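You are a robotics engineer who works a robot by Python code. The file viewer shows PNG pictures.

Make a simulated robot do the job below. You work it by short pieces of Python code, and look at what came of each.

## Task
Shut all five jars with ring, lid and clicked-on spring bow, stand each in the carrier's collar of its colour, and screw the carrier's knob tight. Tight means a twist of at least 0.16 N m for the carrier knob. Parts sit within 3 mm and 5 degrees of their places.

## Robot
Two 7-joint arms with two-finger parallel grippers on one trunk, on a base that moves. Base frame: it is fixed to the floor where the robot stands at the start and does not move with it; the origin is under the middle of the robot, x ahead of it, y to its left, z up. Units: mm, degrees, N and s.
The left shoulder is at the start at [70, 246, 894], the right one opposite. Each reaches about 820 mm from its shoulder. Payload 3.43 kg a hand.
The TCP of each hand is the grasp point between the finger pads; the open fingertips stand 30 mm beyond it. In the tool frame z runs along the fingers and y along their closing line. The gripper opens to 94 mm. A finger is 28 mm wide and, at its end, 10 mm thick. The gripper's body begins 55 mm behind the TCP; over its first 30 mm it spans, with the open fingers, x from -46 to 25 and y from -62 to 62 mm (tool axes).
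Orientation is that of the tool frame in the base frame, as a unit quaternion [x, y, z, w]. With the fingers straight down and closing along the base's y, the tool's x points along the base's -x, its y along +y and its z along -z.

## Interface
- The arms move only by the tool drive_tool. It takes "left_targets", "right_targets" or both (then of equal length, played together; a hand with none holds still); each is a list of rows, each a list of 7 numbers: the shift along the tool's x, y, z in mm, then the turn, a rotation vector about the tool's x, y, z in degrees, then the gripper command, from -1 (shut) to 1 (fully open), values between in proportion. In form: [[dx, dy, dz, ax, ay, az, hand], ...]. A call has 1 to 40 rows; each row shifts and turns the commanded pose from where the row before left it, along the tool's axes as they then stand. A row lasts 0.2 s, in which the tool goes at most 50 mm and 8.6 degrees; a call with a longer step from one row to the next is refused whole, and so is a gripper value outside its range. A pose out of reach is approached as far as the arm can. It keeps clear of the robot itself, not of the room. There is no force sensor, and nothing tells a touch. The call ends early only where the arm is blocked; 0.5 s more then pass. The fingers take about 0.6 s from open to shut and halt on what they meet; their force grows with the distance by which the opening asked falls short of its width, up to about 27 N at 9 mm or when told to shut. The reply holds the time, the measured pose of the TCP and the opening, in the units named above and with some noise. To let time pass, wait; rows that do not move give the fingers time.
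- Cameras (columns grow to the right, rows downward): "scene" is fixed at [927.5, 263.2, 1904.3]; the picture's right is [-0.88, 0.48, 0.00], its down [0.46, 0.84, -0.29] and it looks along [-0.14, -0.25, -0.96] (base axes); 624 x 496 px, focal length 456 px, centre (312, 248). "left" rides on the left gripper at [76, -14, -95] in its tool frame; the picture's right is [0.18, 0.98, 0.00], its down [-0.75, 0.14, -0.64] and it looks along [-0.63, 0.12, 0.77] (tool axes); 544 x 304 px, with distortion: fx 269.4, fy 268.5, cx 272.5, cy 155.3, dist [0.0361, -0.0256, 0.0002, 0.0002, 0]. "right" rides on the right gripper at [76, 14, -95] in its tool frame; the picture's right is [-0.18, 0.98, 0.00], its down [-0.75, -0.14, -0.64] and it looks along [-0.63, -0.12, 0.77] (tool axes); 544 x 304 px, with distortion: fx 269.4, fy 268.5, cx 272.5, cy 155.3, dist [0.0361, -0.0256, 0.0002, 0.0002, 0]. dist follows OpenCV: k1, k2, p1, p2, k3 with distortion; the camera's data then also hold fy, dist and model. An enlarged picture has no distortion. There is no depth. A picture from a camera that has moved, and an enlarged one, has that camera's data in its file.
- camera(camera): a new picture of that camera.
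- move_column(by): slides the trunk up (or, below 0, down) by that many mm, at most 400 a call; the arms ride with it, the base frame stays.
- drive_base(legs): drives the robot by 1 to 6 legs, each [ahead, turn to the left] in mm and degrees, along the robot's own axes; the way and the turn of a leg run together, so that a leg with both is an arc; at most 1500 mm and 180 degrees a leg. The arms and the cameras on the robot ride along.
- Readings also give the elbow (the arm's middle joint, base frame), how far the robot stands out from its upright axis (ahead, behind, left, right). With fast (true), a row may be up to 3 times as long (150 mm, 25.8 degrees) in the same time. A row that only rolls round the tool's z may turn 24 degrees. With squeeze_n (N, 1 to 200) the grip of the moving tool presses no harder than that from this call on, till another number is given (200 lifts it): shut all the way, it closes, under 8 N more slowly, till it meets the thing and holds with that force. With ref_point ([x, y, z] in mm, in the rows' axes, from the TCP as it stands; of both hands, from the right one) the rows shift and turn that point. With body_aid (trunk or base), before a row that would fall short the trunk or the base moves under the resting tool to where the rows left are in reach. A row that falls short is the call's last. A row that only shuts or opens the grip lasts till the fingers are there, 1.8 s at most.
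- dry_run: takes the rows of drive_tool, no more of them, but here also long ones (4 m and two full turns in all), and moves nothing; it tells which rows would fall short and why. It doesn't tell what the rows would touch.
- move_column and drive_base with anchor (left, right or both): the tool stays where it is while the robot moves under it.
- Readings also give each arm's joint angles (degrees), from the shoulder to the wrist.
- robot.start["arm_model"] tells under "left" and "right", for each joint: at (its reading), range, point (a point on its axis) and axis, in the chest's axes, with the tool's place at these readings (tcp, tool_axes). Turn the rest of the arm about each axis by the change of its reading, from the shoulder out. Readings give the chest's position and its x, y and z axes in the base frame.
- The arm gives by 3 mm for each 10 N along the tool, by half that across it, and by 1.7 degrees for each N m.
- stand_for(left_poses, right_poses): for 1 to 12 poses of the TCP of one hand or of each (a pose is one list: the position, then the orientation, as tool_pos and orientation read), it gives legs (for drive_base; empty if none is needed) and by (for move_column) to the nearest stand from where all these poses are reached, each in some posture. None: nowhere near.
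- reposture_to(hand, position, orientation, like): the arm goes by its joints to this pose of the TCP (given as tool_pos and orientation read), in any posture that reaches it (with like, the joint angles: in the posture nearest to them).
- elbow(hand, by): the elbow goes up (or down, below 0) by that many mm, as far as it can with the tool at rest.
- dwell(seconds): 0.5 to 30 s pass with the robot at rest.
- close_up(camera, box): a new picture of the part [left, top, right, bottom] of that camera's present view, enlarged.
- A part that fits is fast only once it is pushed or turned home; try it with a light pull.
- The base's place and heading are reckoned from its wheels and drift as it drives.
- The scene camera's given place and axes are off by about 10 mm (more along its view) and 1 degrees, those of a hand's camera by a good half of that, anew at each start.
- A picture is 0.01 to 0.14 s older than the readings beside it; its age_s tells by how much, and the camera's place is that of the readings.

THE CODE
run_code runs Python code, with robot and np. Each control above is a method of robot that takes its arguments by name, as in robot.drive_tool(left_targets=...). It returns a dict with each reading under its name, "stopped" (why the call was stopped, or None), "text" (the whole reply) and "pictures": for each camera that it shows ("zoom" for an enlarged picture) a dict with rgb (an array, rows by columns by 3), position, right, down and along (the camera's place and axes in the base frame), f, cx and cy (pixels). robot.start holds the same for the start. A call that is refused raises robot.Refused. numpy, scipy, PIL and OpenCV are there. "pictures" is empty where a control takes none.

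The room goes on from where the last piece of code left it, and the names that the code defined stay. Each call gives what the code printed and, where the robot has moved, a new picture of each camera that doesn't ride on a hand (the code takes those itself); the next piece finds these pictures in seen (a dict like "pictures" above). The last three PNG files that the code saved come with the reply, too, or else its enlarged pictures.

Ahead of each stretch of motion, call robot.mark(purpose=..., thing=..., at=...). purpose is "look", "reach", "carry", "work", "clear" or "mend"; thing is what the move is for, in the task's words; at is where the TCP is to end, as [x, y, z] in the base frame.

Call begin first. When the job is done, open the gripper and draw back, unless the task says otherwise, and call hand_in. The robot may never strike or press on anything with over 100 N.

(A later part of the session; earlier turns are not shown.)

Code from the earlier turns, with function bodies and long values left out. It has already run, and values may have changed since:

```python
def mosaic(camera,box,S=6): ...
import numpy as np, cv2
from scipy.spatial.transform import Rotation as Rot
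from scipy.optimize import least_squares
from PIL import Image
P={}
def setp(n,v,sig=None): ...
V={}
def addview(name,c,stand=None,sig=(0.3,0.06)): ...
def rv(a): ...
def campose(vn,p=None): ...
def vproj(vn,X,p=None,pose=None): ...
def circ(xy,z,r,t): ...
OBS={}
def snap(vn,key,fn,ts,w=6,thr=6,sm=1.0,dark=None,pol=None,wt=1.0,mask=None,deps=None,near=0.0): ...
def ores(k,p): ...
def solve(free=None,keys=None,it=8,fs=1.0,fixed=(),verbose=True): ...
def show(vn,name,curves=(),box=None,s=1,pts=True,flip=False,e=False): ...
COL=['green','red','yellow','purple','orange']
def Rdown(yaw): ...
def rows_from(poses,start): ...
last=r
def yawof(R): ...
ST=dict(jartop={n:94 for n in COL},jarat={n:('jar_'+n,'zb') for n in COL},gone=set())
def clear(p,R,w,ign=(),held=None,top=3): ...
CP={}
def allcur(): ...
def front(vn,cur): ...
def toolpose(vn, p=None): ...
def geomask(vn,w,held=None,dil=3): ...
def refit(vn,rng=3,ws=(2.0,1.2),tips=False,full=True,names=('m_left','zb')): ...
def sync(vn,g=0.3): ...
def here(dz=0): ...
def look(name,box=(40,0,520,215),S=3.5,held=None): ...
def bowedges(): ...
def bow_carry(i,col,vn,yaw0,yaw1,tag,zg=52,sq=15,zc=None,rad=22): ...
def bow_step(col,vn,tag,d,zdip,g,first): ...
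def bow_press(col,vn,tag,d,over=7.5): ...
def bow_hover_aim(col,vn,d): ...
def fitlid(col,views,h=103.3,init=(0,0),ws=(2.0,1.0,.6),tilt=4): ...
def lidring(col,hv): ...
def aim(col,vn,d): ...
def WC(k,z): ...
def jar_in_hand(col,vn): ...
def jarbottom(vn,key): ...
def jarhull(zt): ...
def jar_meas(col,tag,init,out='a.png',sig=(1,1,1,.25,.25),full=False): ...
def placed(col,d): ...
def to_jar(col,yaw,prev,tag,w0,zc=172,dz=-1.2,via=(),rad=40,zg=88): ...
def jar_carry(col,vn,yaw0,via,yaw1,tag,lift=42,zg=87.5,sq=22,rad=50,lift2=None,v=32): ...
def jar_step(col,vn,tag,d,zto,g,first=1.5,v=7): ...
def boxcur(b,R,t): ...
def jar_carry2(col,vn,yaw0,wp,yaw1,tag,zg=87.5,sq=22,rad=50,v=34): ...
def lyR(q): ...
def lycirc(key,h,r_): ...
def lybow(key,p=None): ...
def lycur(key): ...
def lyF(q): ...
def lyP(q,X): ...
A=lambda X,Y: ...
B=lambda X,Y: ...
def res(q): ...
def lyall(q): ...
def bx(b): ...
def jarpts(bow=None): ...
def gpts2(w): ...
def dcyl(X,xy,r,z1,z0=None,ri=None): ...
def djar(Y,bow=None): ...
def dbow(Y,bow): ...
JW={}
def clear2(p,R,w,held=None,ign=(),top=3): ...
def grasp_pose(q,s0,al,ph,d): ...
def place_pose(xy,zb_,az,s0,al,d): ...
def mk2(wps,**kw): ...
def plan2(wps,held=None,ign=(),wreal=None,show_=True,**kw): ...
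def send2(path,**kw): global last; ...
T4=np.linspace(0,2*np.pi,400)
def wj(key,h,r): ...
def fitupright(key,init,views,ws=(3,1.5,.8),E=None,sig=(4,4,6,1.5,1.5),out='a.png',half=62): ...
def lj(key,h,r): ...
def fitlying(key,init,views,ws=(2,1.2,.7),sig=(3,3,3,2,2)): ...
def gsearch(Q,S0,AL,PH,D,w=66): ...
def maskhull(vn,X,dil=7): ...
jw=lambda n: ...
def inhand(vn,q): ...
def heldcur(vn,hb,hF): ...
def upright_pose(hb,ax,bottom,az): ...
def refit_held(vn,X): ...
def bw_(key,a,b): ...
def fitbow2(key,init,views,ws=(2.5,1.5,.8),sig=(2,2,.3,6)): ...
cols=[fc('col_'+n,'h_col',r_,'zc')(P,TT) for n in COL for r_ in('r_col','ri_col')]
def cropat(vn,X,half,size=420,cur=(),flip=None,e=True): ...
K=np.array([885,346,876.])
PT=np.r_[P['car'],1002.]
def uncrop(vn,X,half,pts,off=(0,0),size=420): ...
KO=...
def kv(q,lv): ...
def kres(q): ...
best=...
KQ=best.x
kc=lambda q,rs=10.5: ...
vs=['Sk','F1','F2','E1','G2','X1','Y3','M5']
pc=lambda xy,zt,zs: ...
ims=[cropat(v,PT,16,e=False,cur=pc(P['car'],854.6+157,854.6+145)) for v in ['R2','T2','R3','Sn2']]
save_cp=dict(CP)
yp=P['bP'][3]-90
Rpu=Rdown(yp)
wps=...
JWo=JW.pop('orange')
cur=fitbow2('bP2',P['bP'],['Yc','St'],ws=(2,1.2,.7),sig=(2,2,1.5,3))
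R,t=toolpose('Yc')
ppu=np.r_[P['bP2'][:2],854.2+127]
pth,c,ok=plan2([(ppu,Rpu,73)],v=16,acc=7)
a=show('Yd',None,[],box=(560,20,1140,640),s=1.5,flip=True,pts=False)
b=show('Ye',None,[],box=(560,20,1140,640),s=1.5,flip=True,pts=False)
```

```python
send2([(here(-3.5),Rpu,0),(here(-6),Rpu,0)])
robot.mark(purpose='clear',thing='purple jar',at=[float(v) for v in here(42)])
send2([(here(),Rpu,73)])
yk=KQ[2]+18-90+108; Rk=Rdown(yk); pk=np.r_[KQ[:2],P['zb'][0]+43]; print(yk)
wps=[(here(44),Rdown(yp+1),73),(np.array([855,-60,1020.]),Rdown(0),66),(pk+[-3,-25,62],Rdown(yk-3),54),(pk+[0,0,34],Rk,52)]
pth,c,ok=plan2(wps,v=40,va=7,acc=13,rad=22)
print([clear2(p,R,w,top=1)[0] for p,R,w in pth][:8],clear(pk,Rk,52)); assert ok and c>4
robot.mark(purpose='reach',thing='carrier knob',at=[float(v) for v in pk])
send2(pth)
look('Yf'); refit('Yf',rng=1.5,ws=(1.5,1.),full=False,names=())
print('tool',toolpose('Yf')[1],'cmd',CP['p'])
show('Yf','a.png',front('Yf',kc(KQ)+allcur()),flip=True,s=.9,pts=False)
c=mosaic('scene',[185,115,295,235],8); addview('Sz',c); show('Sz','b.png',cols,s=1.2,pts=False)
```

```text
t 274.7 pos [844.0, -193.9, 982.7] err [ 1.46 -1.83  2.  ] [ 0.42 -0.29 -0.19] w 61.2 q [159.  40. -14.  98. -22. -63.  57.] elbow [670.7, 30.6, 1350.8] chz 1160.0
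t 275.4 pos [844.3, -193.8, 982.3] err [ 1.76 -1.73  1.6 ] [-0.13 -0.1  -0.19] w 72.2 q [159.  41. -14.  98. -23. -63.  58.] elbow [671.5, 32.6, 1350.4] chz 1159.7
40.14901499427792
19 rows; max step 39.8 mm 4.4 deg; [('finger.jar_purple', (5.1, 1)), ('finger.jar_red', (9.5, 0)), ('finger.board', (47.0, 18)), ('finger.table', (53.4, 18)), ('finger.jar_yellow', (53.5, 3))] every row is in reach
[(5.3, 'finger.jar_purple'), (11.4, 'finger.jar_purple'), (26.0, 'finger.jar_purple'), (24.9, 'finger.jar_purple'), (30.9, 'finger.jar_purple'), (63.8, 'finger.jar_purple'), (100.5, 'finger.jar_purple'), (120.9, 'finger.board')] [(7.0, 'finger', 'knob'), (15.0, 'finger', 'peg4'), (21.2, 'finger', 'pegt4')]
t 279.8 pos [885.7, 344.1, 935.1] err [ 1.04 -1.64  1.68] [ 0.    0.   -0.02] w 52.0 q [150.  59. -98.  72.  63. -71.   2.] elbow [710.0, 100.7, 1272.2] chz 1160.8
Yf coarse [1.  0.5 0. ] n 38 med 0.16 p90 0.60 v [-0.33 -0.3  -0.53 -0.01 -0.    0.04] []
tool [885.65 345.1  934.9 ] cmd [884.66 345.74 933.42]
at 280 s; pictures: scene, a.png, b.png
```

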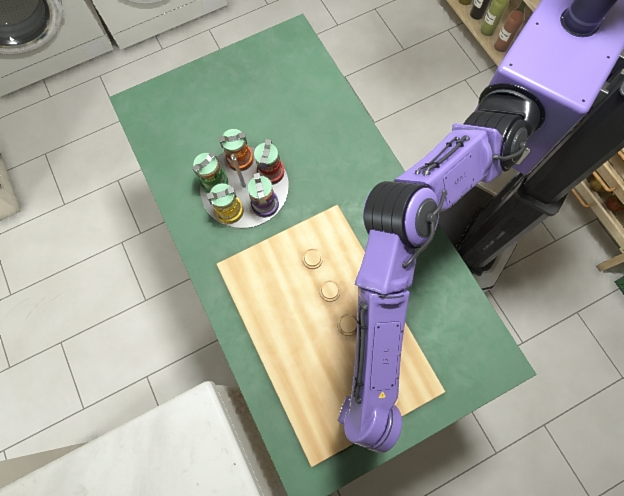

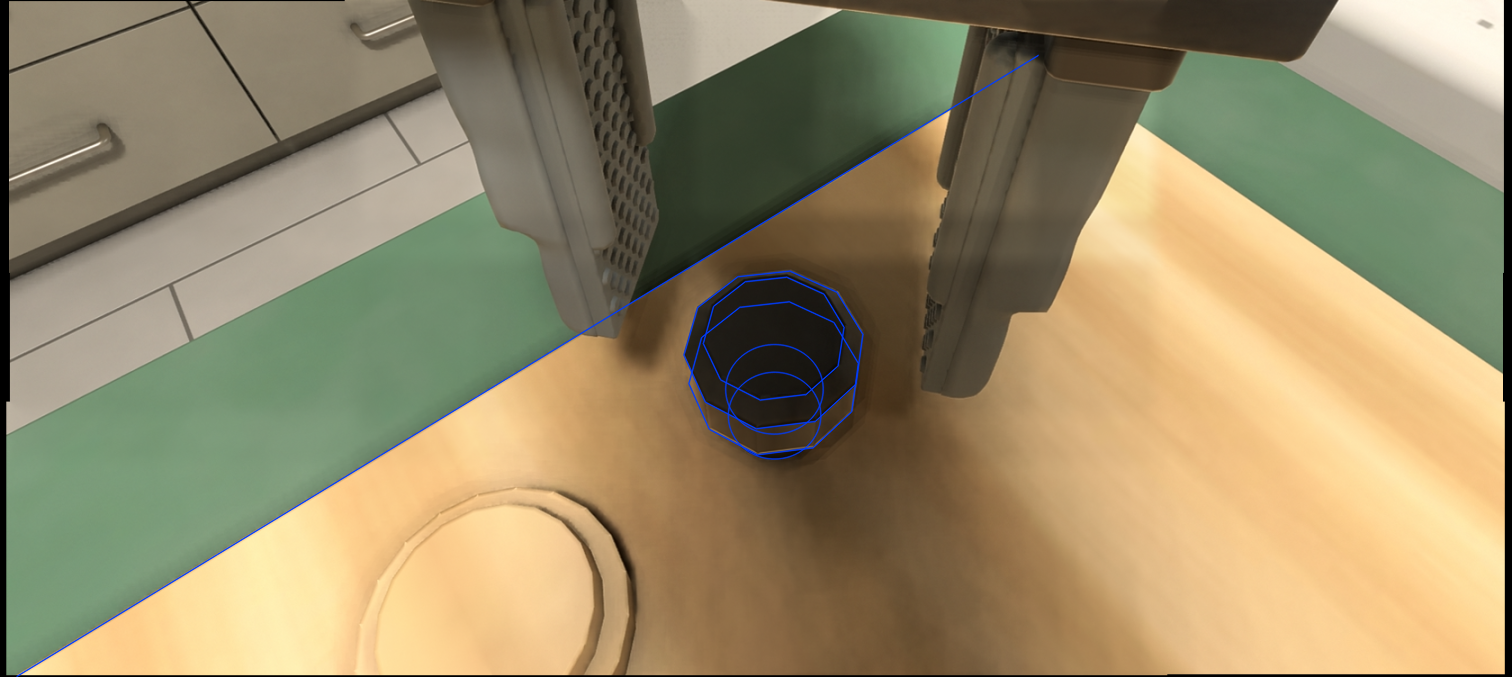

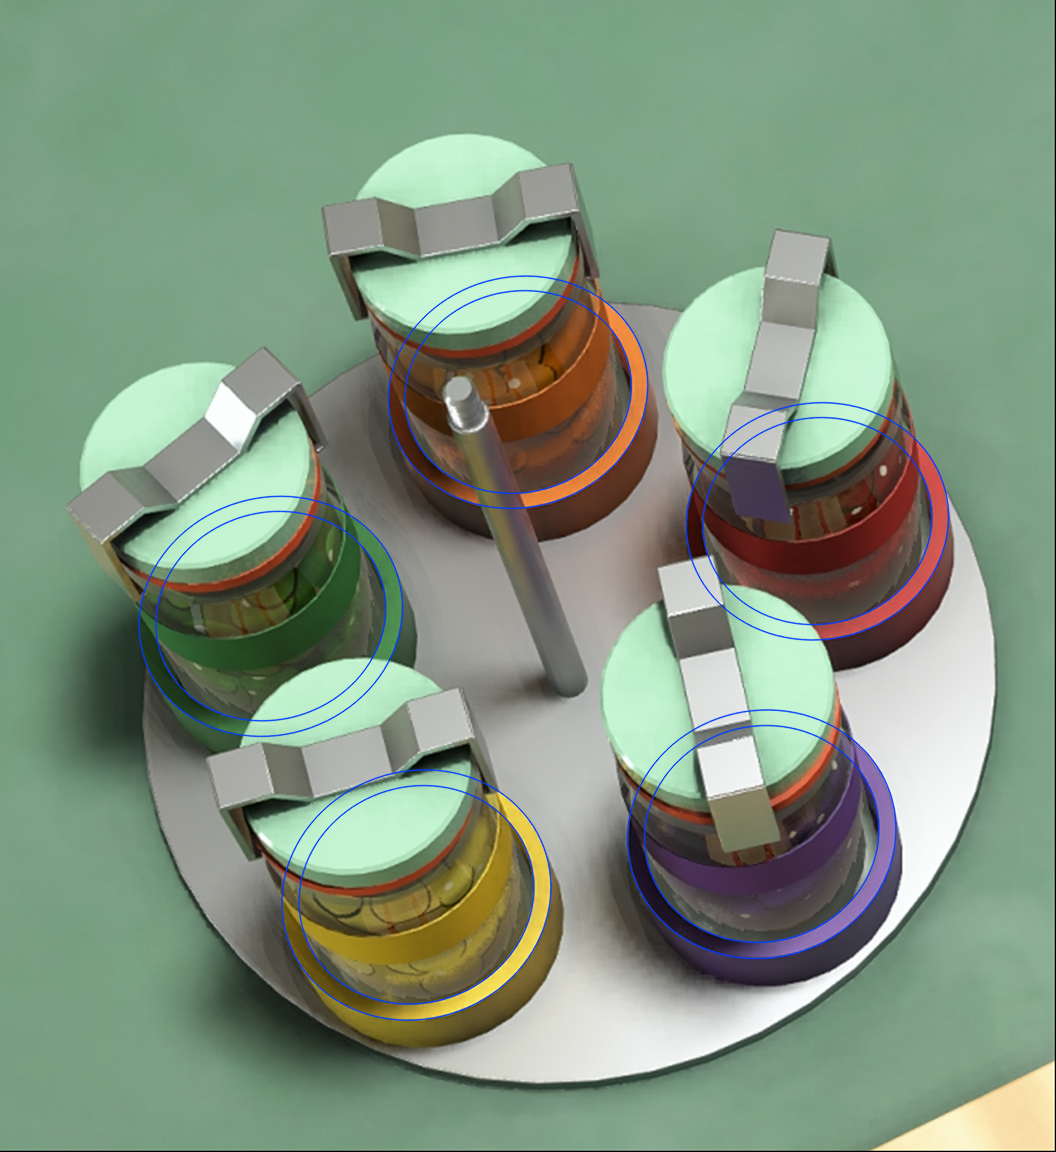

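```python
def kpt(q,lv,i):
    r_,h={'top':(KQ[4],KQ[5]),'st':(KQ[3],KQ[6]),'sb':(KQ[3],KQ[7])}[lv]; a=np.radians(36*i)
    return np.array([r_*np.cos(a),r_*np.sin(a),h])
def kR(q): return rv(np.r_[q[4:6],0])@rv(np.array([0,0,q[3]]))
def kedge(key,lv,i):
    def f(p,t):
        q=p[key]; a=kpt(q,lv,i); b=kpt(q,lv,i+1); X=a+np.asarray(t)[:,None]*(b-a)
        return q[:3]+[0,0,25]+(X-[0,0,25])@kR(q).T
    return f
def kstem(key,h=0.,r_=10.5):
    def f(p,t):
        q=p[key]; t=np.asarray(t); X=np.c_[r_*np.cos(t),r_*np.sin(t),np.full(len(t),h-25.)]
        return q[:3]+[0,0,25]+X@rv(np.r_[q[4:6],0]).T
    return f
def fitknob(key,init,views,ws=(1.5,1,.6),sig=(1.5,1.5,1.,3,.3,.3),stem=True):
    setp(key,init,sig); ks=set()
    for w in ws:
        for vn in views:
            q=P[key]; e=campose(vn)[1]-q[:3]; sc=V[vn]['f']/np.linalg.norm(e-[0,0,25]); a0=np.arctan2(e[1],e[0])
            for i in range(10):
                c=np.cos(np.radians(q[3]+36*i+18)-a0)
                for lv in (['sb','st'] if c>.45 else ['st'] if c<-.45 else []):
                    if snap(vn,('kn',key,lv,i),kedge(key,lv,i),np.linspace(.15,.85,5),w=max(2,w*sc),near=.7,thr=2,wt=1.): ks.add((vn,('kn',key,lv,i)))
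            if stem and snap(vn,('kn',key,'stem',0),kstem(key),a0+np.radians(np.linspace(-30,30,9)),w=max(2,w*sc),near=.7,thr=2,wt=.7): ks.add((vn,('kn',key,'stem',0)))
        ks={k for k in ks if k in OBS}; SD=solve(free=[key],keys=list(ks),fs=1,it=8,verbose=False)
    rr=np.concatenate([ores(k,P) for k in ks]); print(key,P[key],'sd',SD[key],len(rr),'med %.2f'%np.median(abs(rr)))
    for k in ks: OBS.pop(k)
    return kcur(key)
def kcur(key): return [kedge(key,lv,i)(P,[0,1.]) for lv in('top','st','sb') for i in range(10)]+[kstem(key)(P,T4)]
fitknob('kA',[*KQ[:2],P['zb'][0],KQ[2],0,0],['Yf'],sig=(1.5,1.5,.2,2,.02,.02))
R,t=toolpose('Yf'); CP['p']=t-[0,0,.6]
pk=np.r_[P['kA'][:2],P['zb'][0]+42.6]; Rk=Rdown(P['kA'][3]+36)
pth,c,ok=plan2([(pk,Rk,48)],v=18,acc=7); assert ok
send2(pth); send2([(pk,Rk,0)],squeeze_n=200)
look('Yg'); refit('Yg',rng=1.5,ws=(1.5,1.),full=False,names=())
cur=fitknob('kB',P['kA'],['Yg'],sig=(1.5,1.5,.3,2,.1,.1))
R,t=toolpose('Yg'); kb=R.T@(P['kB'][:3]-t); print('tool',t,'yaw',yawof(R),'knob bottom in hand',kb,'axis',R[2]*57.3)
show('Yg','a.png',front('Yg',cur),box=(600,200,1100,620),flip=True,s=2.2,pts=False,e=True)
```

```text
kA [884.7  345.67 856.46   3.98   0.    -0.  ] sd [0.08 0.07 0.17 0.63 0.02 0.02] 54 med 0.28
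5 rows; max step 10.7 mm 0.1 deg; [('finger.board', (12.6, 4)), ('finger.table', (19.0, 4))] every row is in reach
t 281.2 pos [886.9, 346.2, 899.9] err [2.2  0.53 0.88] [-0.14 -0.29  0.15] w 48.7 q [149.  63. -95.  71.  62. -67.   0.] elbow [711.8, 108.3, 1254.4] chz 1160.8
t 282.4 pos [886.8, 346.3, 899.7] err [2.1  0.63 0.68] [-0.14 -0.29  0.15] w 34.7 q [149.  63. -95.  71.  62. -67.   0.] elbow [711.8, 108.3, 1254.4] chz 1160.8
Yg coarse [-1.5 -1.   0. ] n 25 med 0.15 p90 0.42 v [ 0.26  0.29  0.56  0.01 -0.04  0.02] []
kB [885.19 345.7  856.16   4.3    0.03  -0.02] sd [0.1  0.1  0.19 0.65 0.09 0.09] 45 med 0.38
tool [886.19 346.7  898.61] yaw 40.14288839654033 knob bottom in hand [ 1.41  0.05 42.44] axis [ -0.    -0.23 -57.3 ]
at 282 s; pictures: scene, a.png
```

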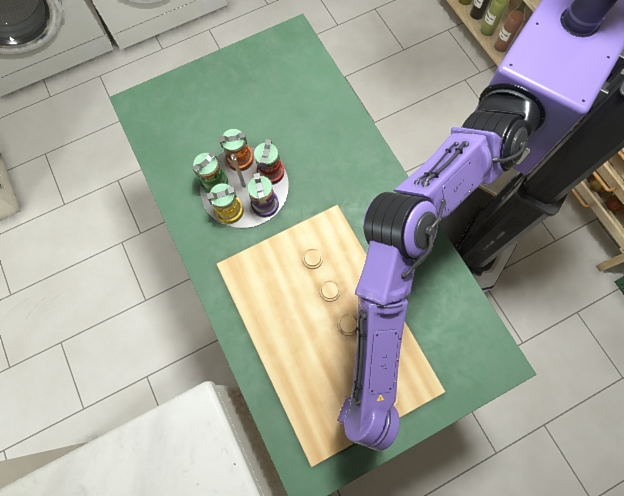

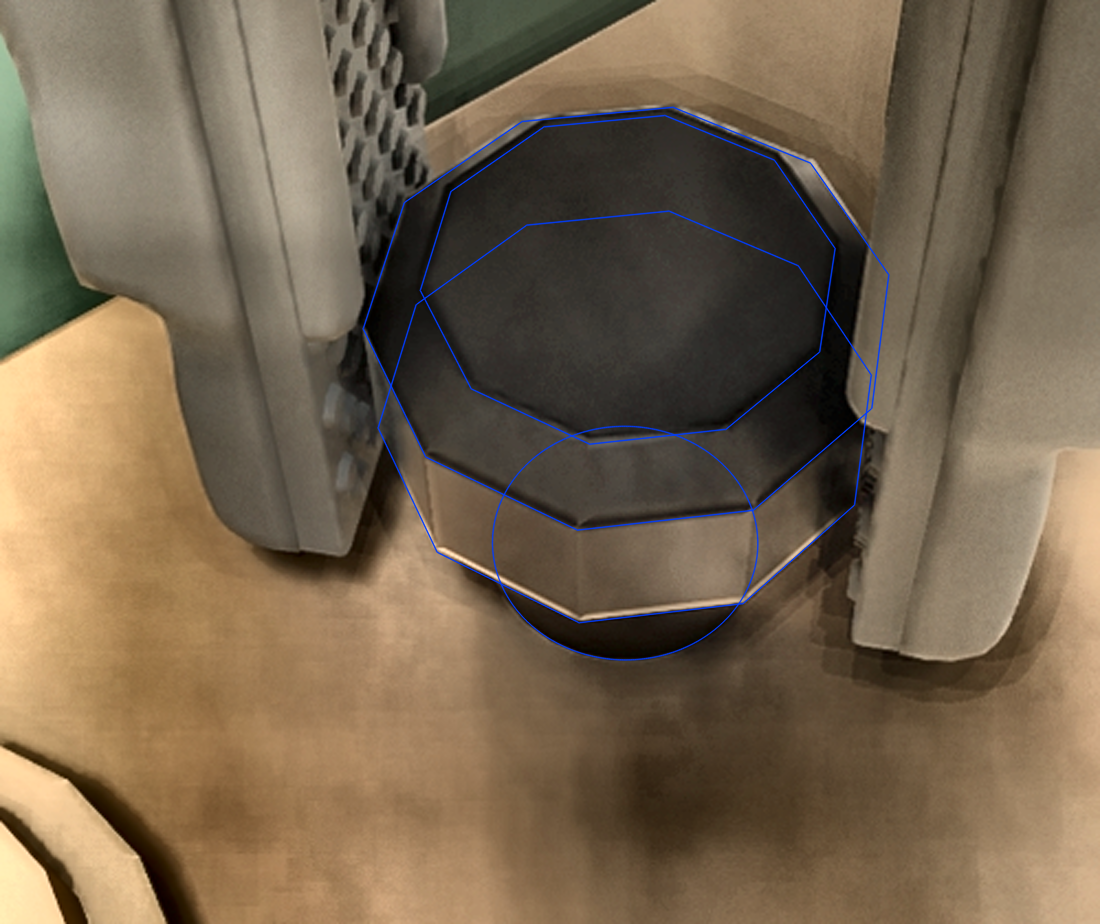

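```python
def pcirc(key,hi,r_):
    return lambda p,t: circ(p[key][:2],p[key][hi],r_,np.asarray(t))
setp('post',[*P['car'],1010.6,998.6],[2,2,2,2]); ks=set()
for w in(.8,.5,.35):
    for vn in('R2','T2'):
        e=campose(vn)[1]-np.r_[P['post'][:3]]; sc=V[vn]['f']/np.linalg.norm(e); a0=np.arctan2(e[1],e[0]); o=V[vn].pop('occ',None)
        if snap(vn,('post',0),pcirc('post',2,3.05),a0+np.radians(np.r_[np.linspace(-50,50,11),np.linspace(140,220,9)]),w=w*sc,near=.7,thr=2): ks.add((vn,('post',0)))
        if snap(vn,('post',1),pcirc('post',3,4.7),a0+np.radians(np.linspace(-80,80,15)),w=w*sc,near=.7,thr=2,wt=.5): ks.add((vn,('post',1)))
        if o is not None: V[vn]['occ']=o
    SD=solve(free=['post'],keys=list(ks),fs=1,it=6,verbose=False)
print(P['post'],SD['post'],P['car'],np.mean([P['col_'+n] for n in COL],0))
for k in ks: OBS.pop(k)
pcs=lambda:[pcirc('post',2,3.05)(P,T4),circ(P['post'][:2],P['post'][2]-1,4,T4),pcirc('post',3,4.7)(P,T4),circ(P['post'][:2],854.6,5,T4)]
ims=[cropat(v,PT,16,e=False,cur=pcs()) for v in ['R2','T2','Sz']]+[cropat('Yc',np.r_[P['car'],860],16,e=False,cur=pcs())]
Image.fromarray(np.hstack(ims)).save('b.png')
kb=np.array([1.41,0.05,42.7])
for y0 in(100,110,120,130):
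    Rh=Rdown(y0); ph=np.r_[P['post'][:2],P['post'][2]+5]-Rh@kb
    seq=[(here(60),Rdown(45),-1),(np.array([870,0,1060.]),Rdown((y0+40)/2),-1),(ph,Rh,-1)]+[(np.r_[P['post'][:2],P['post'][2]-10]-Rdown(y)@kb,Rdown(y),-1) for y in np.arange(y0,-300,-20)]
    print(y0,robot.dry_run(left_targets=rows_from(seq,(CP['p'],CP['R'])))['text'])
```

```text
[ 864.43 -263.62 1011.13  998.92] [0.04 0.03 0.02 0.08] [ 864.43 -263.17] [ 864.53 -263.62]
100 every row is in reach
110 every row is in reach
120 every row is in reach
130 every row is in reach
at 282 s; pictures: scene, b.png
```

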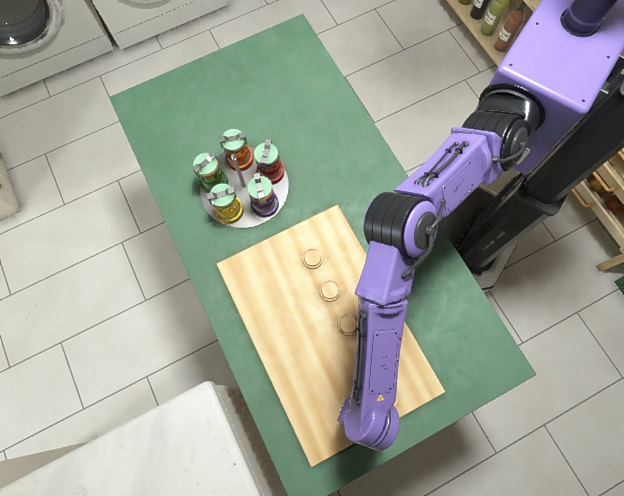

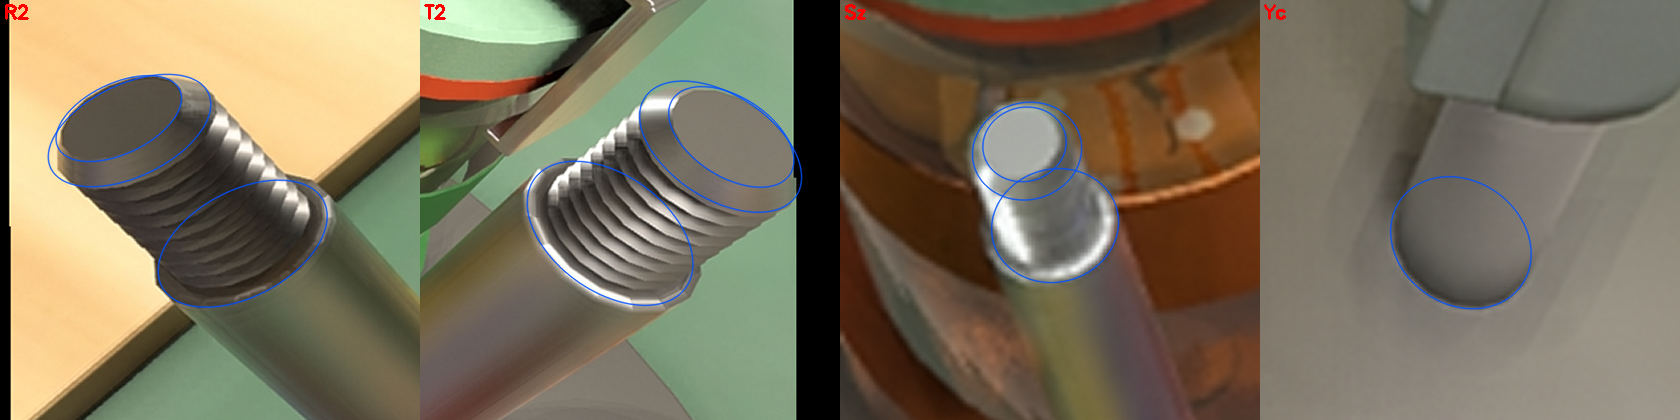

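```python
R,t=toolpose('Yg'); CP['p']=CP['p']+.4*(t-CP['p'])
t_=np.linspace(0,2*np.pi,24,endpoint=False)
heldK=kb+np.vstack([np.c_[r_*np.cos(t_),r_*np.sin(t_),np.full(24,-h)] for h,r_ in[(0,10.5),(0,4),(13,10.5),(19.4,18),(31.5,18)]])
y0=100; Rh=Rdown(y0); PO=P['post'][:2].copy(); ph=np.r_[PO,P['post'][2]+4.5]-Rh@kb
wps=[(here(45)+[0,-8,0],Rdown(42),0),(np.array([872,20,1055.]),Rdown(72),0),(ph+[0,12,22],Rdown(99),0),(ph+[0,0,8],Rh,0),(ph,Rh,0)]
pth,c,ok=plan2(wps,held=heldK,wreal=35,v=40,va=7,acc=12,rad=20)
print([clear2(p,R,35,heldK,top=1)[0] for p,R,w in pth]); assert ok
robot.mark(purpose='carry',thing='carrier knob',at=[float(v) for v in ph-[0,0,10]])
send2(pth)
look('Yh',box=(20,0,540,215),S=3.4)
show('Yh','a.png',front('Yh',cols+pcs()),flip=True,s=.9,pts=False)
c=mosaic('scene',[190,115,290,235],8); addview('S1',c); show('S1','b.png',cols+pcs(),s=1.2,pts=False)
```

```text
22 rows; max step 38.6 mm 3.8 deg; [('held.board', (3.0, 0)), ('held.post', (3.6, 21)), ('held.table', (9.4, 0)), ('finger.post', (20.3, 21)), ('held.jar_purple', (60.7, 15))] every row is in reach
[(6.2, 'held.board'), (23.7, 'held.board'), (46.0, 'held.board'), (59.7, 'held.board'), (72.4, 'held.board'), (85.2, 'held.board'), (97.9, 'held.board'), (110.6, 'held.board'), (123.4, 'held.board'), (136.1, 'held.board'), (148.8, 'held.board'), (157.5, 'held.board'), (125.6, 'held.jar_purple'), (94.3, 'held.jar_purple'), (69.8, 'held.jar_purple'), (60.7, 'held.jar_purple'), (60.9, 'held.post'), (35.0, 'held.post'), (25.0, 'held.post'), (17.2, 'held.post'), (8.0, 'held.post'), (3.6, 'held.post')]
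t 287.3 pos [864.3, -262.5, 1057.9] err [ 0.07 -0.28 -0.43] [ 0.35 -0.29 -0.02] w 34.7 q [126.  -9. -56.  80.  75. -89. 134.] elbow [543.5, -195.1, 1319.3] chz 1160.3
at 287 s; pictures: scene, a.png, b.png
```

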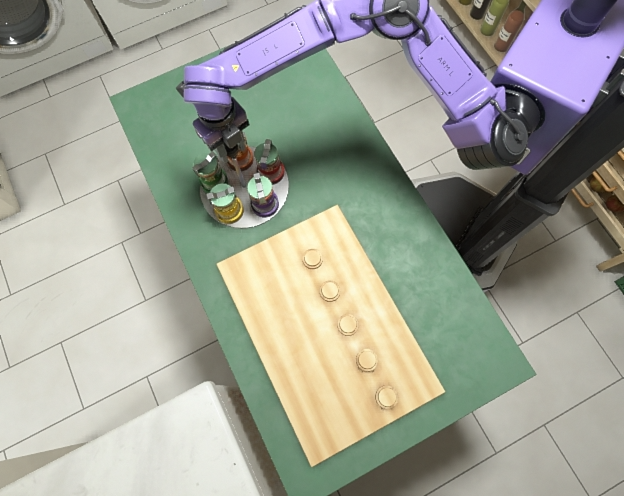

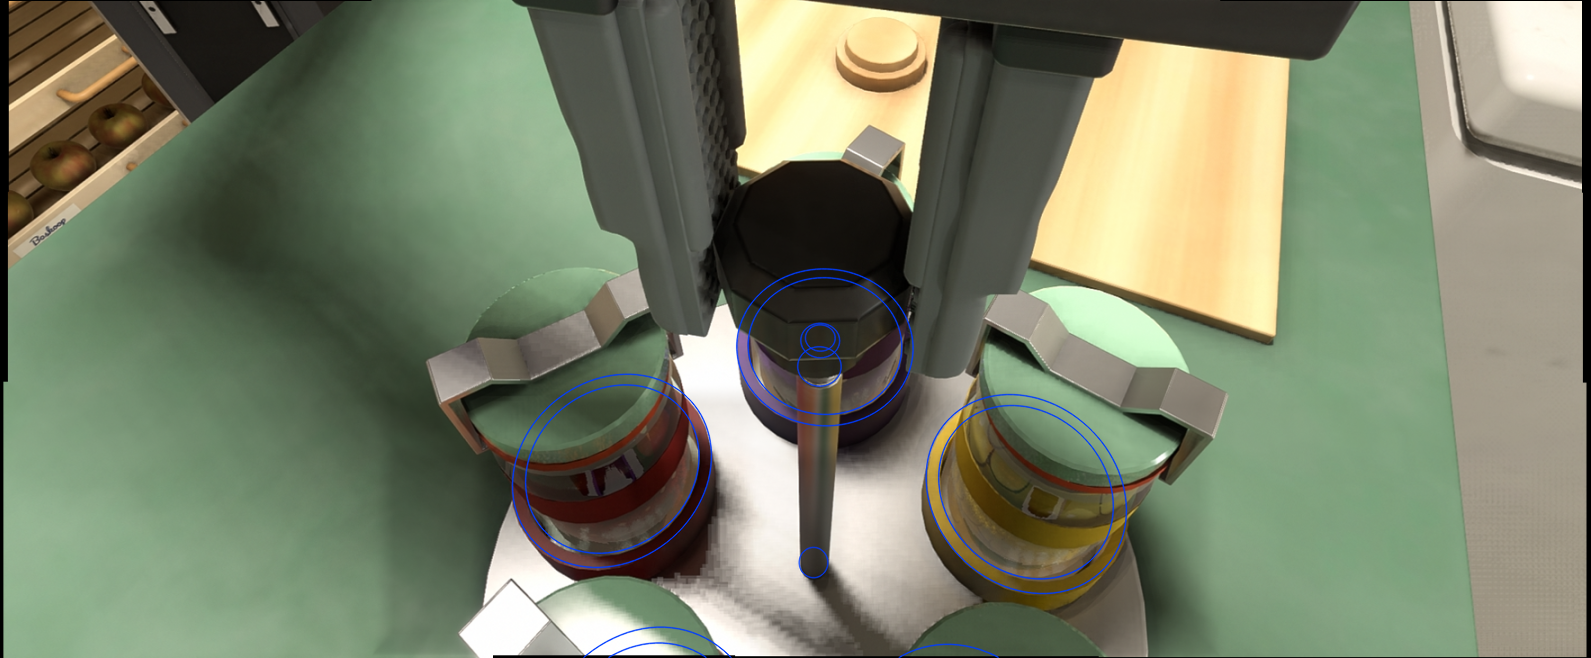

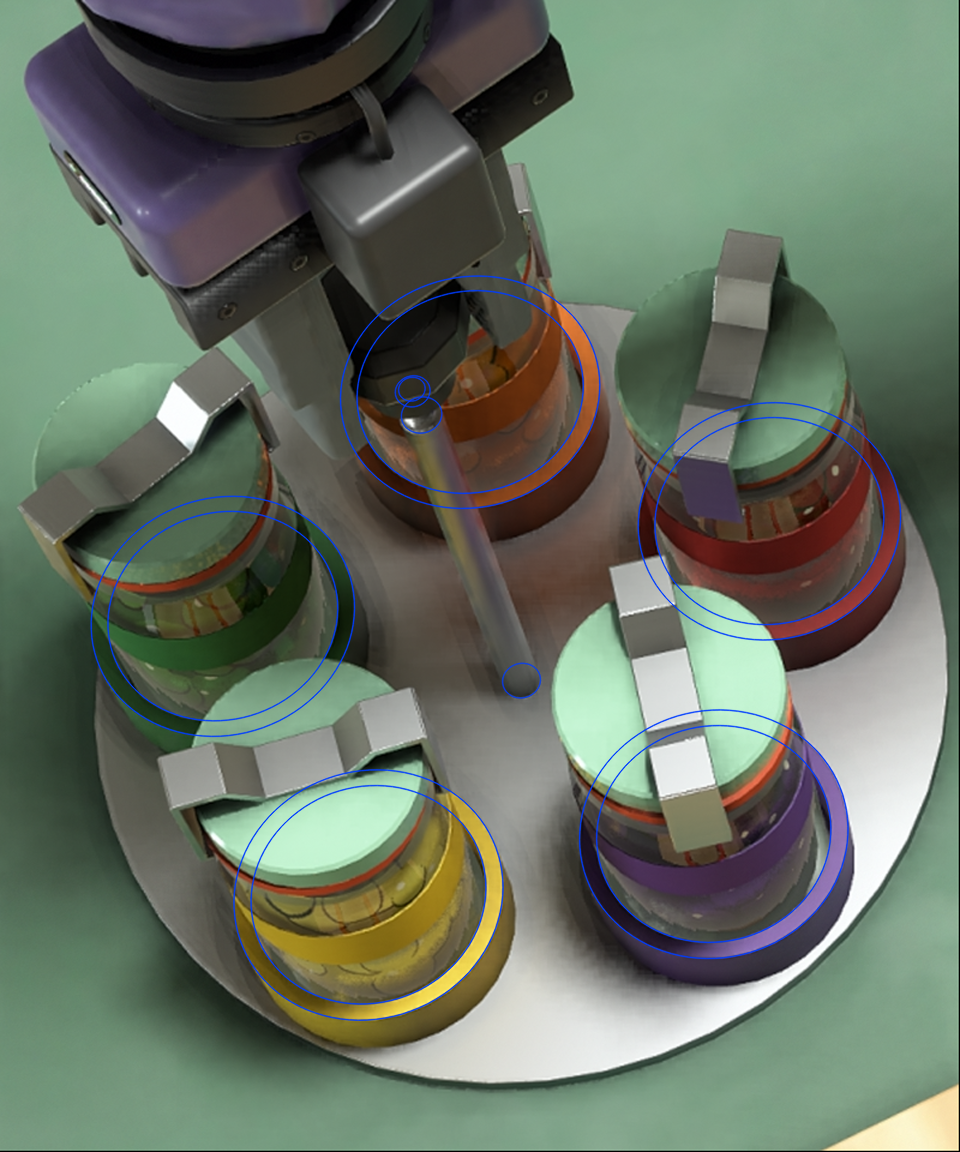

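```python
C0={n:P['col_'+n].copy() for n in COL}; PO0=P['post'][:2].copy()
setp('cp',[0,0,0],[3,3,5])
def cT(p,X):
    c=p['cp']; X=np.array(X,float); a=np.radians(c[2]); M=np.array([[np.cos(a),-np.sin(a)],[np.sin(a),np.cos(a)]])
    X[:,:2]=(X[:,:2]-PO0)@M.T+PO0+c[:2]; return X
def cfeat(xy,z,r_): return lambda p,t: cT(p,circ(xy,z,r_,np.asarray(t)))
def cshaft(a): return lambda p,t: cT(p,np.c_[np.tile(PO0+5*np.array([np.cos(a),np.sin(a)]),(len(t),1)),np.asarray(t)])
def cvis(vn,X):
    c=campose(vn)[1]; ok=np.ones(len(X),bool); d=c-X; L=np.linalg.norm(d,axis=1); d/=L[:,None]
    js=cT(P,[JW[n][0] for n in COL])
    for s in np.r_[np.arange(2,30,2),np.arange(30,260,4)]:
        Y=X+d*np.minimum(s,L)[:,None]
        for j in js: ok&=~((np.linalg.norm(Y[:,:2]-j[:2],axis=1)<np.where(Y[:,2]>932,32.5,np.where(Y[:,2]>880,30.,28.8)))&(Y[:,2]<969))
        ok&=~((np.linalg.norm(Y[:,:2]-PO0-P['cp'][:2],axis=1)<(6.5 if s>12 else 0))&(Y[:,2]<1011))
    return ok
def carfit(vn,free,ws=(1.5,1,.6),post=True,quiet=False):
    ks=set(); c=campose(vn)[1]; a0=np.arctan2(c[1]-PO0[1],c[0]-PO0[0])-np.radians(P['cp'][2]); ta=np.radians(np.arange(0,360,6.))
    F=[(('c',n,r_),cfeat(C0[n],874.4,r_),ta,1.) for n in COL for r_ in(34.3,29.95)]+[(('plate',),cfeat(PO0,854.6,113.),np.radians(np.arange(0,360,3.)),.4)]
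    if post: F+=[(('shaft',s),cshaft(a0+s*np.pi/2*.97),np.linspace(880,992,20),1.) for s in(1,-1)]+[(('base',),cfeat(PO0,854.6,5),a0+np.radians(np.linspace(-60,60,7)),.7),(('sh',),cfeat(PO0,P['post'][3],4.7),a0+np.radians(np.linspace(-50,50,9)),1.)]
    F=[(k,f,ts[cvis(vn,f(P,ts))],wt) for k,f,ts,wt in F]
    for w in ws:
        for k,f,ts,wt in F:
            if len(ts)<3: continue
            sc=V[vn]['f']/np.linalg.norm(c-f(P,ts).mean(0))
            if snap(vn,('cf',)+k,f,ts,w=max(2,w*sc),near=.7,thr=4,wt=wt): ks.add((vn,('cf',)+k))
        ks={k for k in ks if k in OBS}; SD=solve(free=[free],keys=list(ks),fs=.7,it=6,verbose=False)
    rr=np.concatenate([ores(k,P) for k in ks])
    if not quiet: print(vn,free,P[free],'sd',SD[free],len(rr),'med %.2f'%np.median(abs(rr)))
    for k in ks: OBS.pop(k)
    return [f(P,T4) for k,f,ts,wt in F if k[0] in('c','base','sh')]
carfit('Sz','cp',post=False); CP0=P['cp'].copy(); P['cp'][:]=0
def knobview(vn,key,box=(20,0,540,215),take=True,sig=(.4,.4,.6,3,.15,.15),ang=None):
    if take: look(vn,box=box,S=3.4)
    R,t=toolpose(vn); occ0=geomask(vn,V[vn]['w']); V[vn]['occ']=(occ0>0)|maskhull(vn,t+heldK@R.T)
    cur=carfit(vn,'v_'+vn); V[vn]['occ']=occ0
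    R,t=toolpose(vn); a=-R[:,2]; b=t+R@kb
    cur+=fitknob(key,np.r_[b+25*a-[0,0,25],(yawof(R)-35.84) if ang is None else ang,-a[1]*57.3,a[0]*57.3],[vn],sig=sig)
    bot=kstem(key,0,0)(P,[0.])[0]
    print('knob bottom - post top',bot-cT(P,[P['post'][:3]])[0],'in hand',R.T@(bot-t),'knob turn in hand %.2f'%((P[key][3]-yawof(R)+35.84+180)%360-180),'tool-cmd',t-CP['p'],np.degrees(Rot.from_matrix(R@CP['R'].T).as_rotvec()))
    return cur
cur=knobview('Yh','kC',take=False)
show('Yh','a.png',front('Yh',cur),box=(620,60,1100,600),flip=True,s=2,pts=False,e=True)
c=mosaic('scene',[218,140,246,176],16); addview('S2',c); show('S2','b.png',cur[-33:],s=2,pts=False,e=True)
```

```text
Sz cp [-0.01  0.05  0.01] sd [0.03 0.04 0.03] 332 med 0.21
Yh v_Yh [-0.43  0.85 -0.96  0.03  0.04 -0.04] sd [0.16 0.26 0.21 0.05 0.03 0.04] 185 med 0.28
kC [ 863.43 -264.24 1015.6    59.68    0.16   -0.36] sd [0.1  0.13 0.22 0.75 0.12 0.14] 47 med 0.41
knob bottom - post top [-0.84 -0.55  4.48] in hand [ 1.4   0.1  42.47] knob turn in hand -4.49 tool-cmd [-1.03 -0.72 -0.25] [ 0.23 -0.33  0.02]
at 287 s; pictures: a.png, b.png
```

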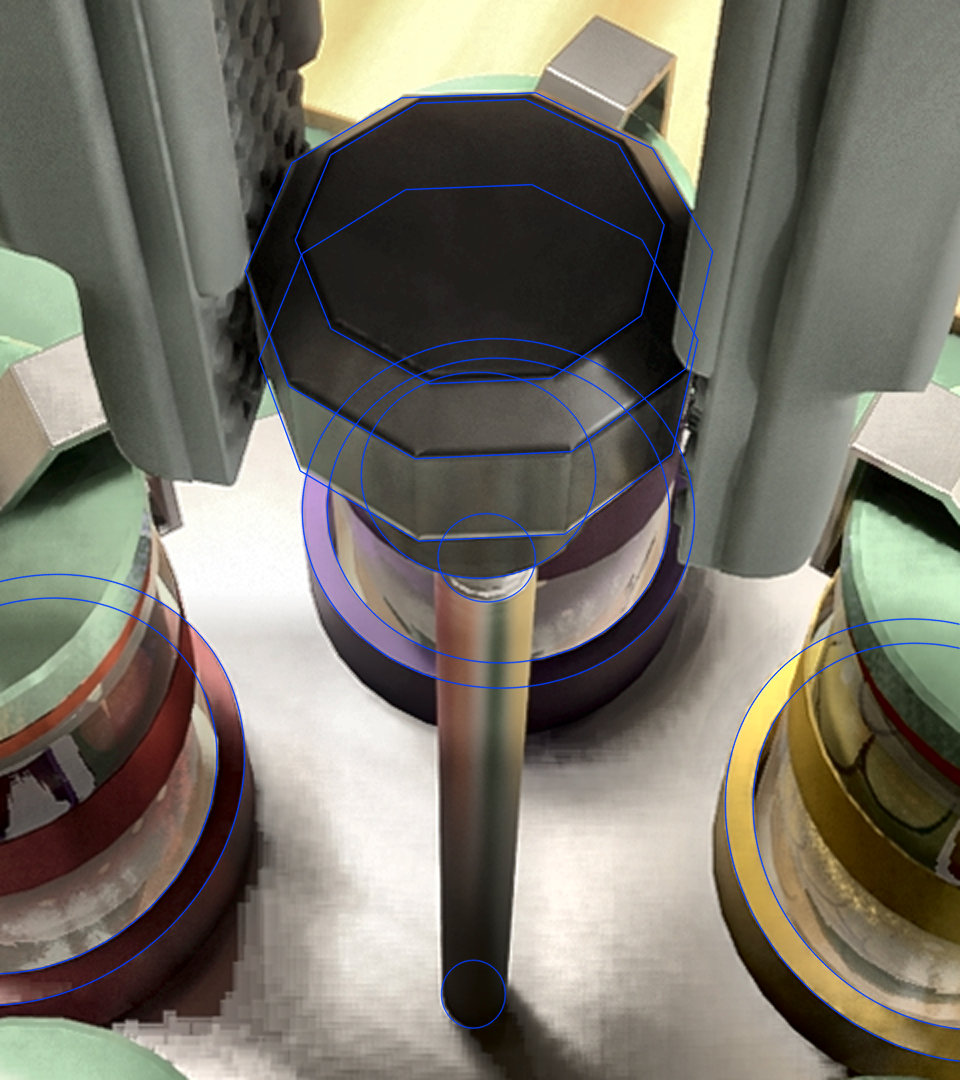

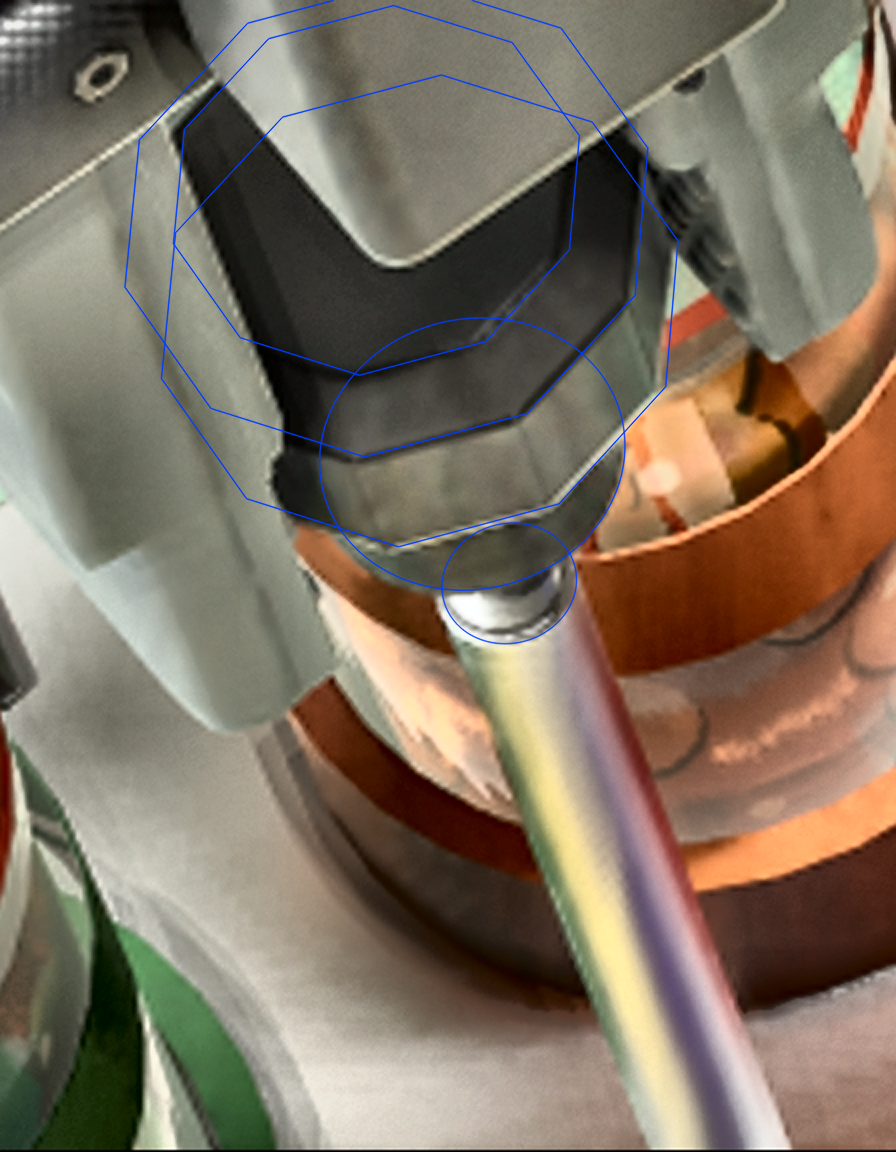

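```python
kb=np.array([1.4,0.07,42.5])
sync('Yh',g=0.)
p=here()+[.65,.42,0]
send2([(p+[0,0,-1.5],CP['R'],0),(p+[0,0,-4],CP['R'],0),(p+[0,0,-6.3],CP['R'],0),(p+[0,0,-8],CP['R'],0)])
cur=knobview('Yi','kD',ang=yawof(CP['R'])-40.3)
c=mosaic('scene',[190,115,290,235],8); addview('S3',c); carfit('S3','cp',post=False)
show('Yi','a.png',front('Yi',cur),box=(620,60,1100,600),flip=True,s=1.6,pts=False,e=True)
```

```text
t 289.3 pos [864.6, -263.1, 1049.5] err [ 0.75 -0.58 -0.58] [ 0.28 -0.38 -0.02] w 34.7 q [125.  -9. -56.  81.  75. -87. 133.] elbow [544.8, -201.0, 1316.8] chz 1160.3
Yi v_Yi [-0.82  0.33 -0.33  0.02 -0.02 -0.02] sd [0.18 0.33 0.24 0.07 0.04 0.04] 168 med 0.28
kD [ 863.59 -263.45 1006.35   59.42    0.21   -0.4 ] sd [0.09 0.13 0.22 0.75 0.11 0.14] 47 med 0.38
knob bottom - post top [-0.66  0.26 -4.77] in hand [ 1.38  0.1  42.5 ] knob turn in hand -4.75 tool-cmd [-0.49  0.34 -1.22] [ 0.27 -0.35  0.01]
S3 cp [-0.01  0.06  0.01] sd [0.03 0.04 0.03] 322 med 0.21
at 289 s; pictures: scene, a.png
```

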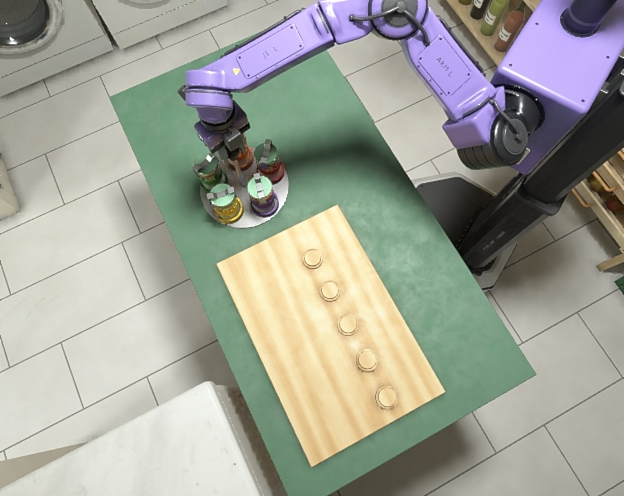

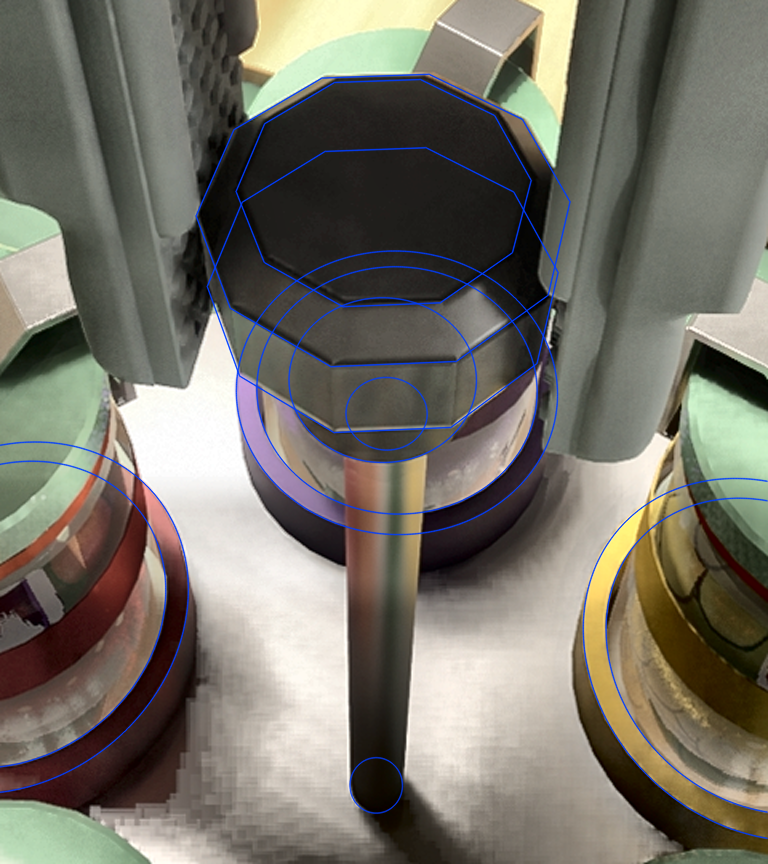

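```python
p=here()+[.35,-.1,0]
send2([(p+[0,0,-2],CP['R'],0),(p+[0,0,-4],CP['R'],0),(p+[0,0,-5.5],CP['R'],0)])
cur=knobview('Yj','kE',ang=yawof(CP['R'])-40.5)
c=mosaic('scene',[190,115,290,235],8); addview('S4',c); carfit('S4','cp',post=False)
show('Yj','a.png',front('Yj',cur),box=(620,60,1100,600),flip=True,s=1.4,pts=False,e=True)
```

```text
t 290.1 pos [864.9, -263.1, 1047.3] err [ 0.7  -0.48  2.72] [ 0.19 -0.31 -0.02] w 34.7 q [125.  -9. -56.  80.  75. -87. 133.] elbow [545.6, -199.2, 1311.4] chz 1160.4
Yj v_Yj [ 0.9   1.91  0.39  0.08  0.02 -0.02] sd [0.19 0.33 0.23 0.07 0.04 0.04] 168 med 0.33
kE [ 864.03 -263.44 1003.75   59.2     0.08   -0.45] sd [0.09 0.13 0.22 0.73 0.12 0.14] 47 med 0.36
knob bottom - post top [-0.19  0.15 -7.37] in hand [ 1.43  0.08 42.5 ] knob turn in hand -4.96 tool-cmd [-0.44  0.5   1.68] [ 0.2  -0.39  0.  ]
S4 cp [-0.09  0.09  0.01] sd [0.03 0.04 0.03] 323 med 0.21
at 290 s; pictures: scene, a.png
```

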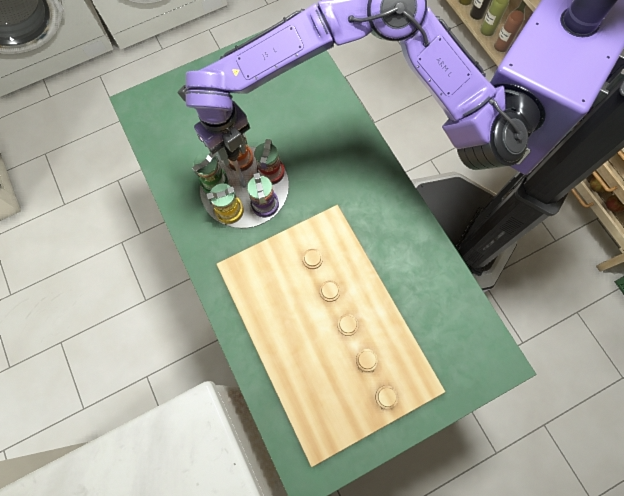

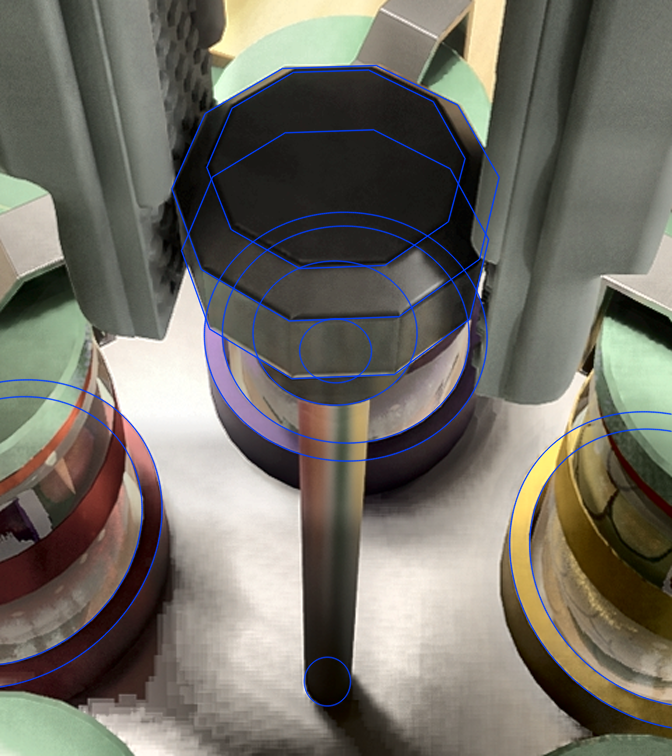

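```python
def twist(steps,dz=0,shift=(0,0),**kw):
    global last
    ref=np.array([kb[0],kb[1],0]); p,R=CP['p'].copy(),CP['R'].copy(); rows=[]; n=len(steps); tot=sum(steps)
    pure=(dz==0 and not np.any(shift))
    for a in steps:
        d=R.T@np.r_[shift,-dz]*(a/tot)
        rows.append([float(v) for v in d]+[0,0,float(a),-1]); c=p+R@(ref+d); R=R@rv(np.array([0,0,a])); p=c-R@ref
    last=robot.drive_tool(left_targets=rows,ref_point=[float(v) for v in ref],**kw)
    CP.update(p=p,R=R,yaw=yawof(R)); Rm=Rot.from_quat(last['left_orientation']).as_matrix()
    print('t',last['t'],last['stopped'],'yaw %.1f'%CP['yaw'],'pos',last['left_tool_pos'],'err',np.array(last['left_tool_pos'])-p,np.degrees(Rot.from_matrix(Rm@R.T).as_rotvec()),'w',last['left_grip_width'],'q',np.round(last['left_joint angles']))
KA={'off':-40.8}; nv=[0]
def kcheck(save=True):
    nv[0]+=1; sv='Sa%d'%nv[0]; hv='Z%d'%(nv[0]+10); key='kk%d'%nv[0]
    c=mosaic('scene',[190,115,290,235],8); addview(sv,c)
    Rm=Rot.from_quat(last['left_orientation']).as_matrix(); tm=np.array(last['left_tool_pos']); G=gpts2(35)
    V[sv]['occ']=maskhull(sv,tm+np.vstack([G['body'],G['wrist']])@Rm.T)|maskhull(sv,tm+G['finger']@Rm.T)|maskhull(sv,tm+np.vstack([G['cam'],[[0,0,-120]]])@Rm.T)
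    setp('cp',P['cp'],[3,3,8]); cs=carfit(sv,'cp',post=False,ws=(3,1.5,1,.6))
    cur=knobview(hv,key,ang=yawof(Rm)+KA['off']); KA['off']=(P[key][3]-yawof(toolpose(hv)[0])+180)%360-180
    show(hv,'a.png',front(hv,cur),box=(420,0,1300,620),flip=True,s=1.2,pts=False,e=True); show(sv,'b.png',cs,s=.9,pts=False)
robot.mark(purpose='work',thing='carrier knob',at=[float(v) for v in here(-2)])
try: twist([5,10,14,15,15,15,15,14,11,6])
except robot.Refused as e:
    print('refused',e); twist([4]+[8]*14+[4])
kcheck()
```

```text
t 292.6 None yaw -20.0 pos [865.7, -265.1, 1046.5] err [ 0.04 -0.54  1.92] [-0.27 -0.19 -0.28] w 34.7 q [130.  -5. -49.  80.  65. -82.  15.]
Sa1 cp [-0.1   0.08  0.  ] sd [0.03 0.04 0.03] 313 med 0.20
Z11 v_Z11 [ 0.11 -0.02  0.24 -0.02 -0.    0.16] sd [0.34 0.18 0.29 0.04 0.07 0.04] 159 med 0.23
kk1 [ 864.41 -263.59 1003.28  -61.36   -0.18   -0.17] sd [0.15 0.09 0.25 0.79 0.14 0.11] 48 med 0.56
knob bottom - post top [ 0.16 -0.13 -7.85] in hand [ 1.25 -0.06 42.84] knob turn in hand -5.37 tool-cmd [-0.07  0.66  1.55] [-0.2  -0.11 -0.15]
at 293 s; pictures: scene, a.png, b.png
```

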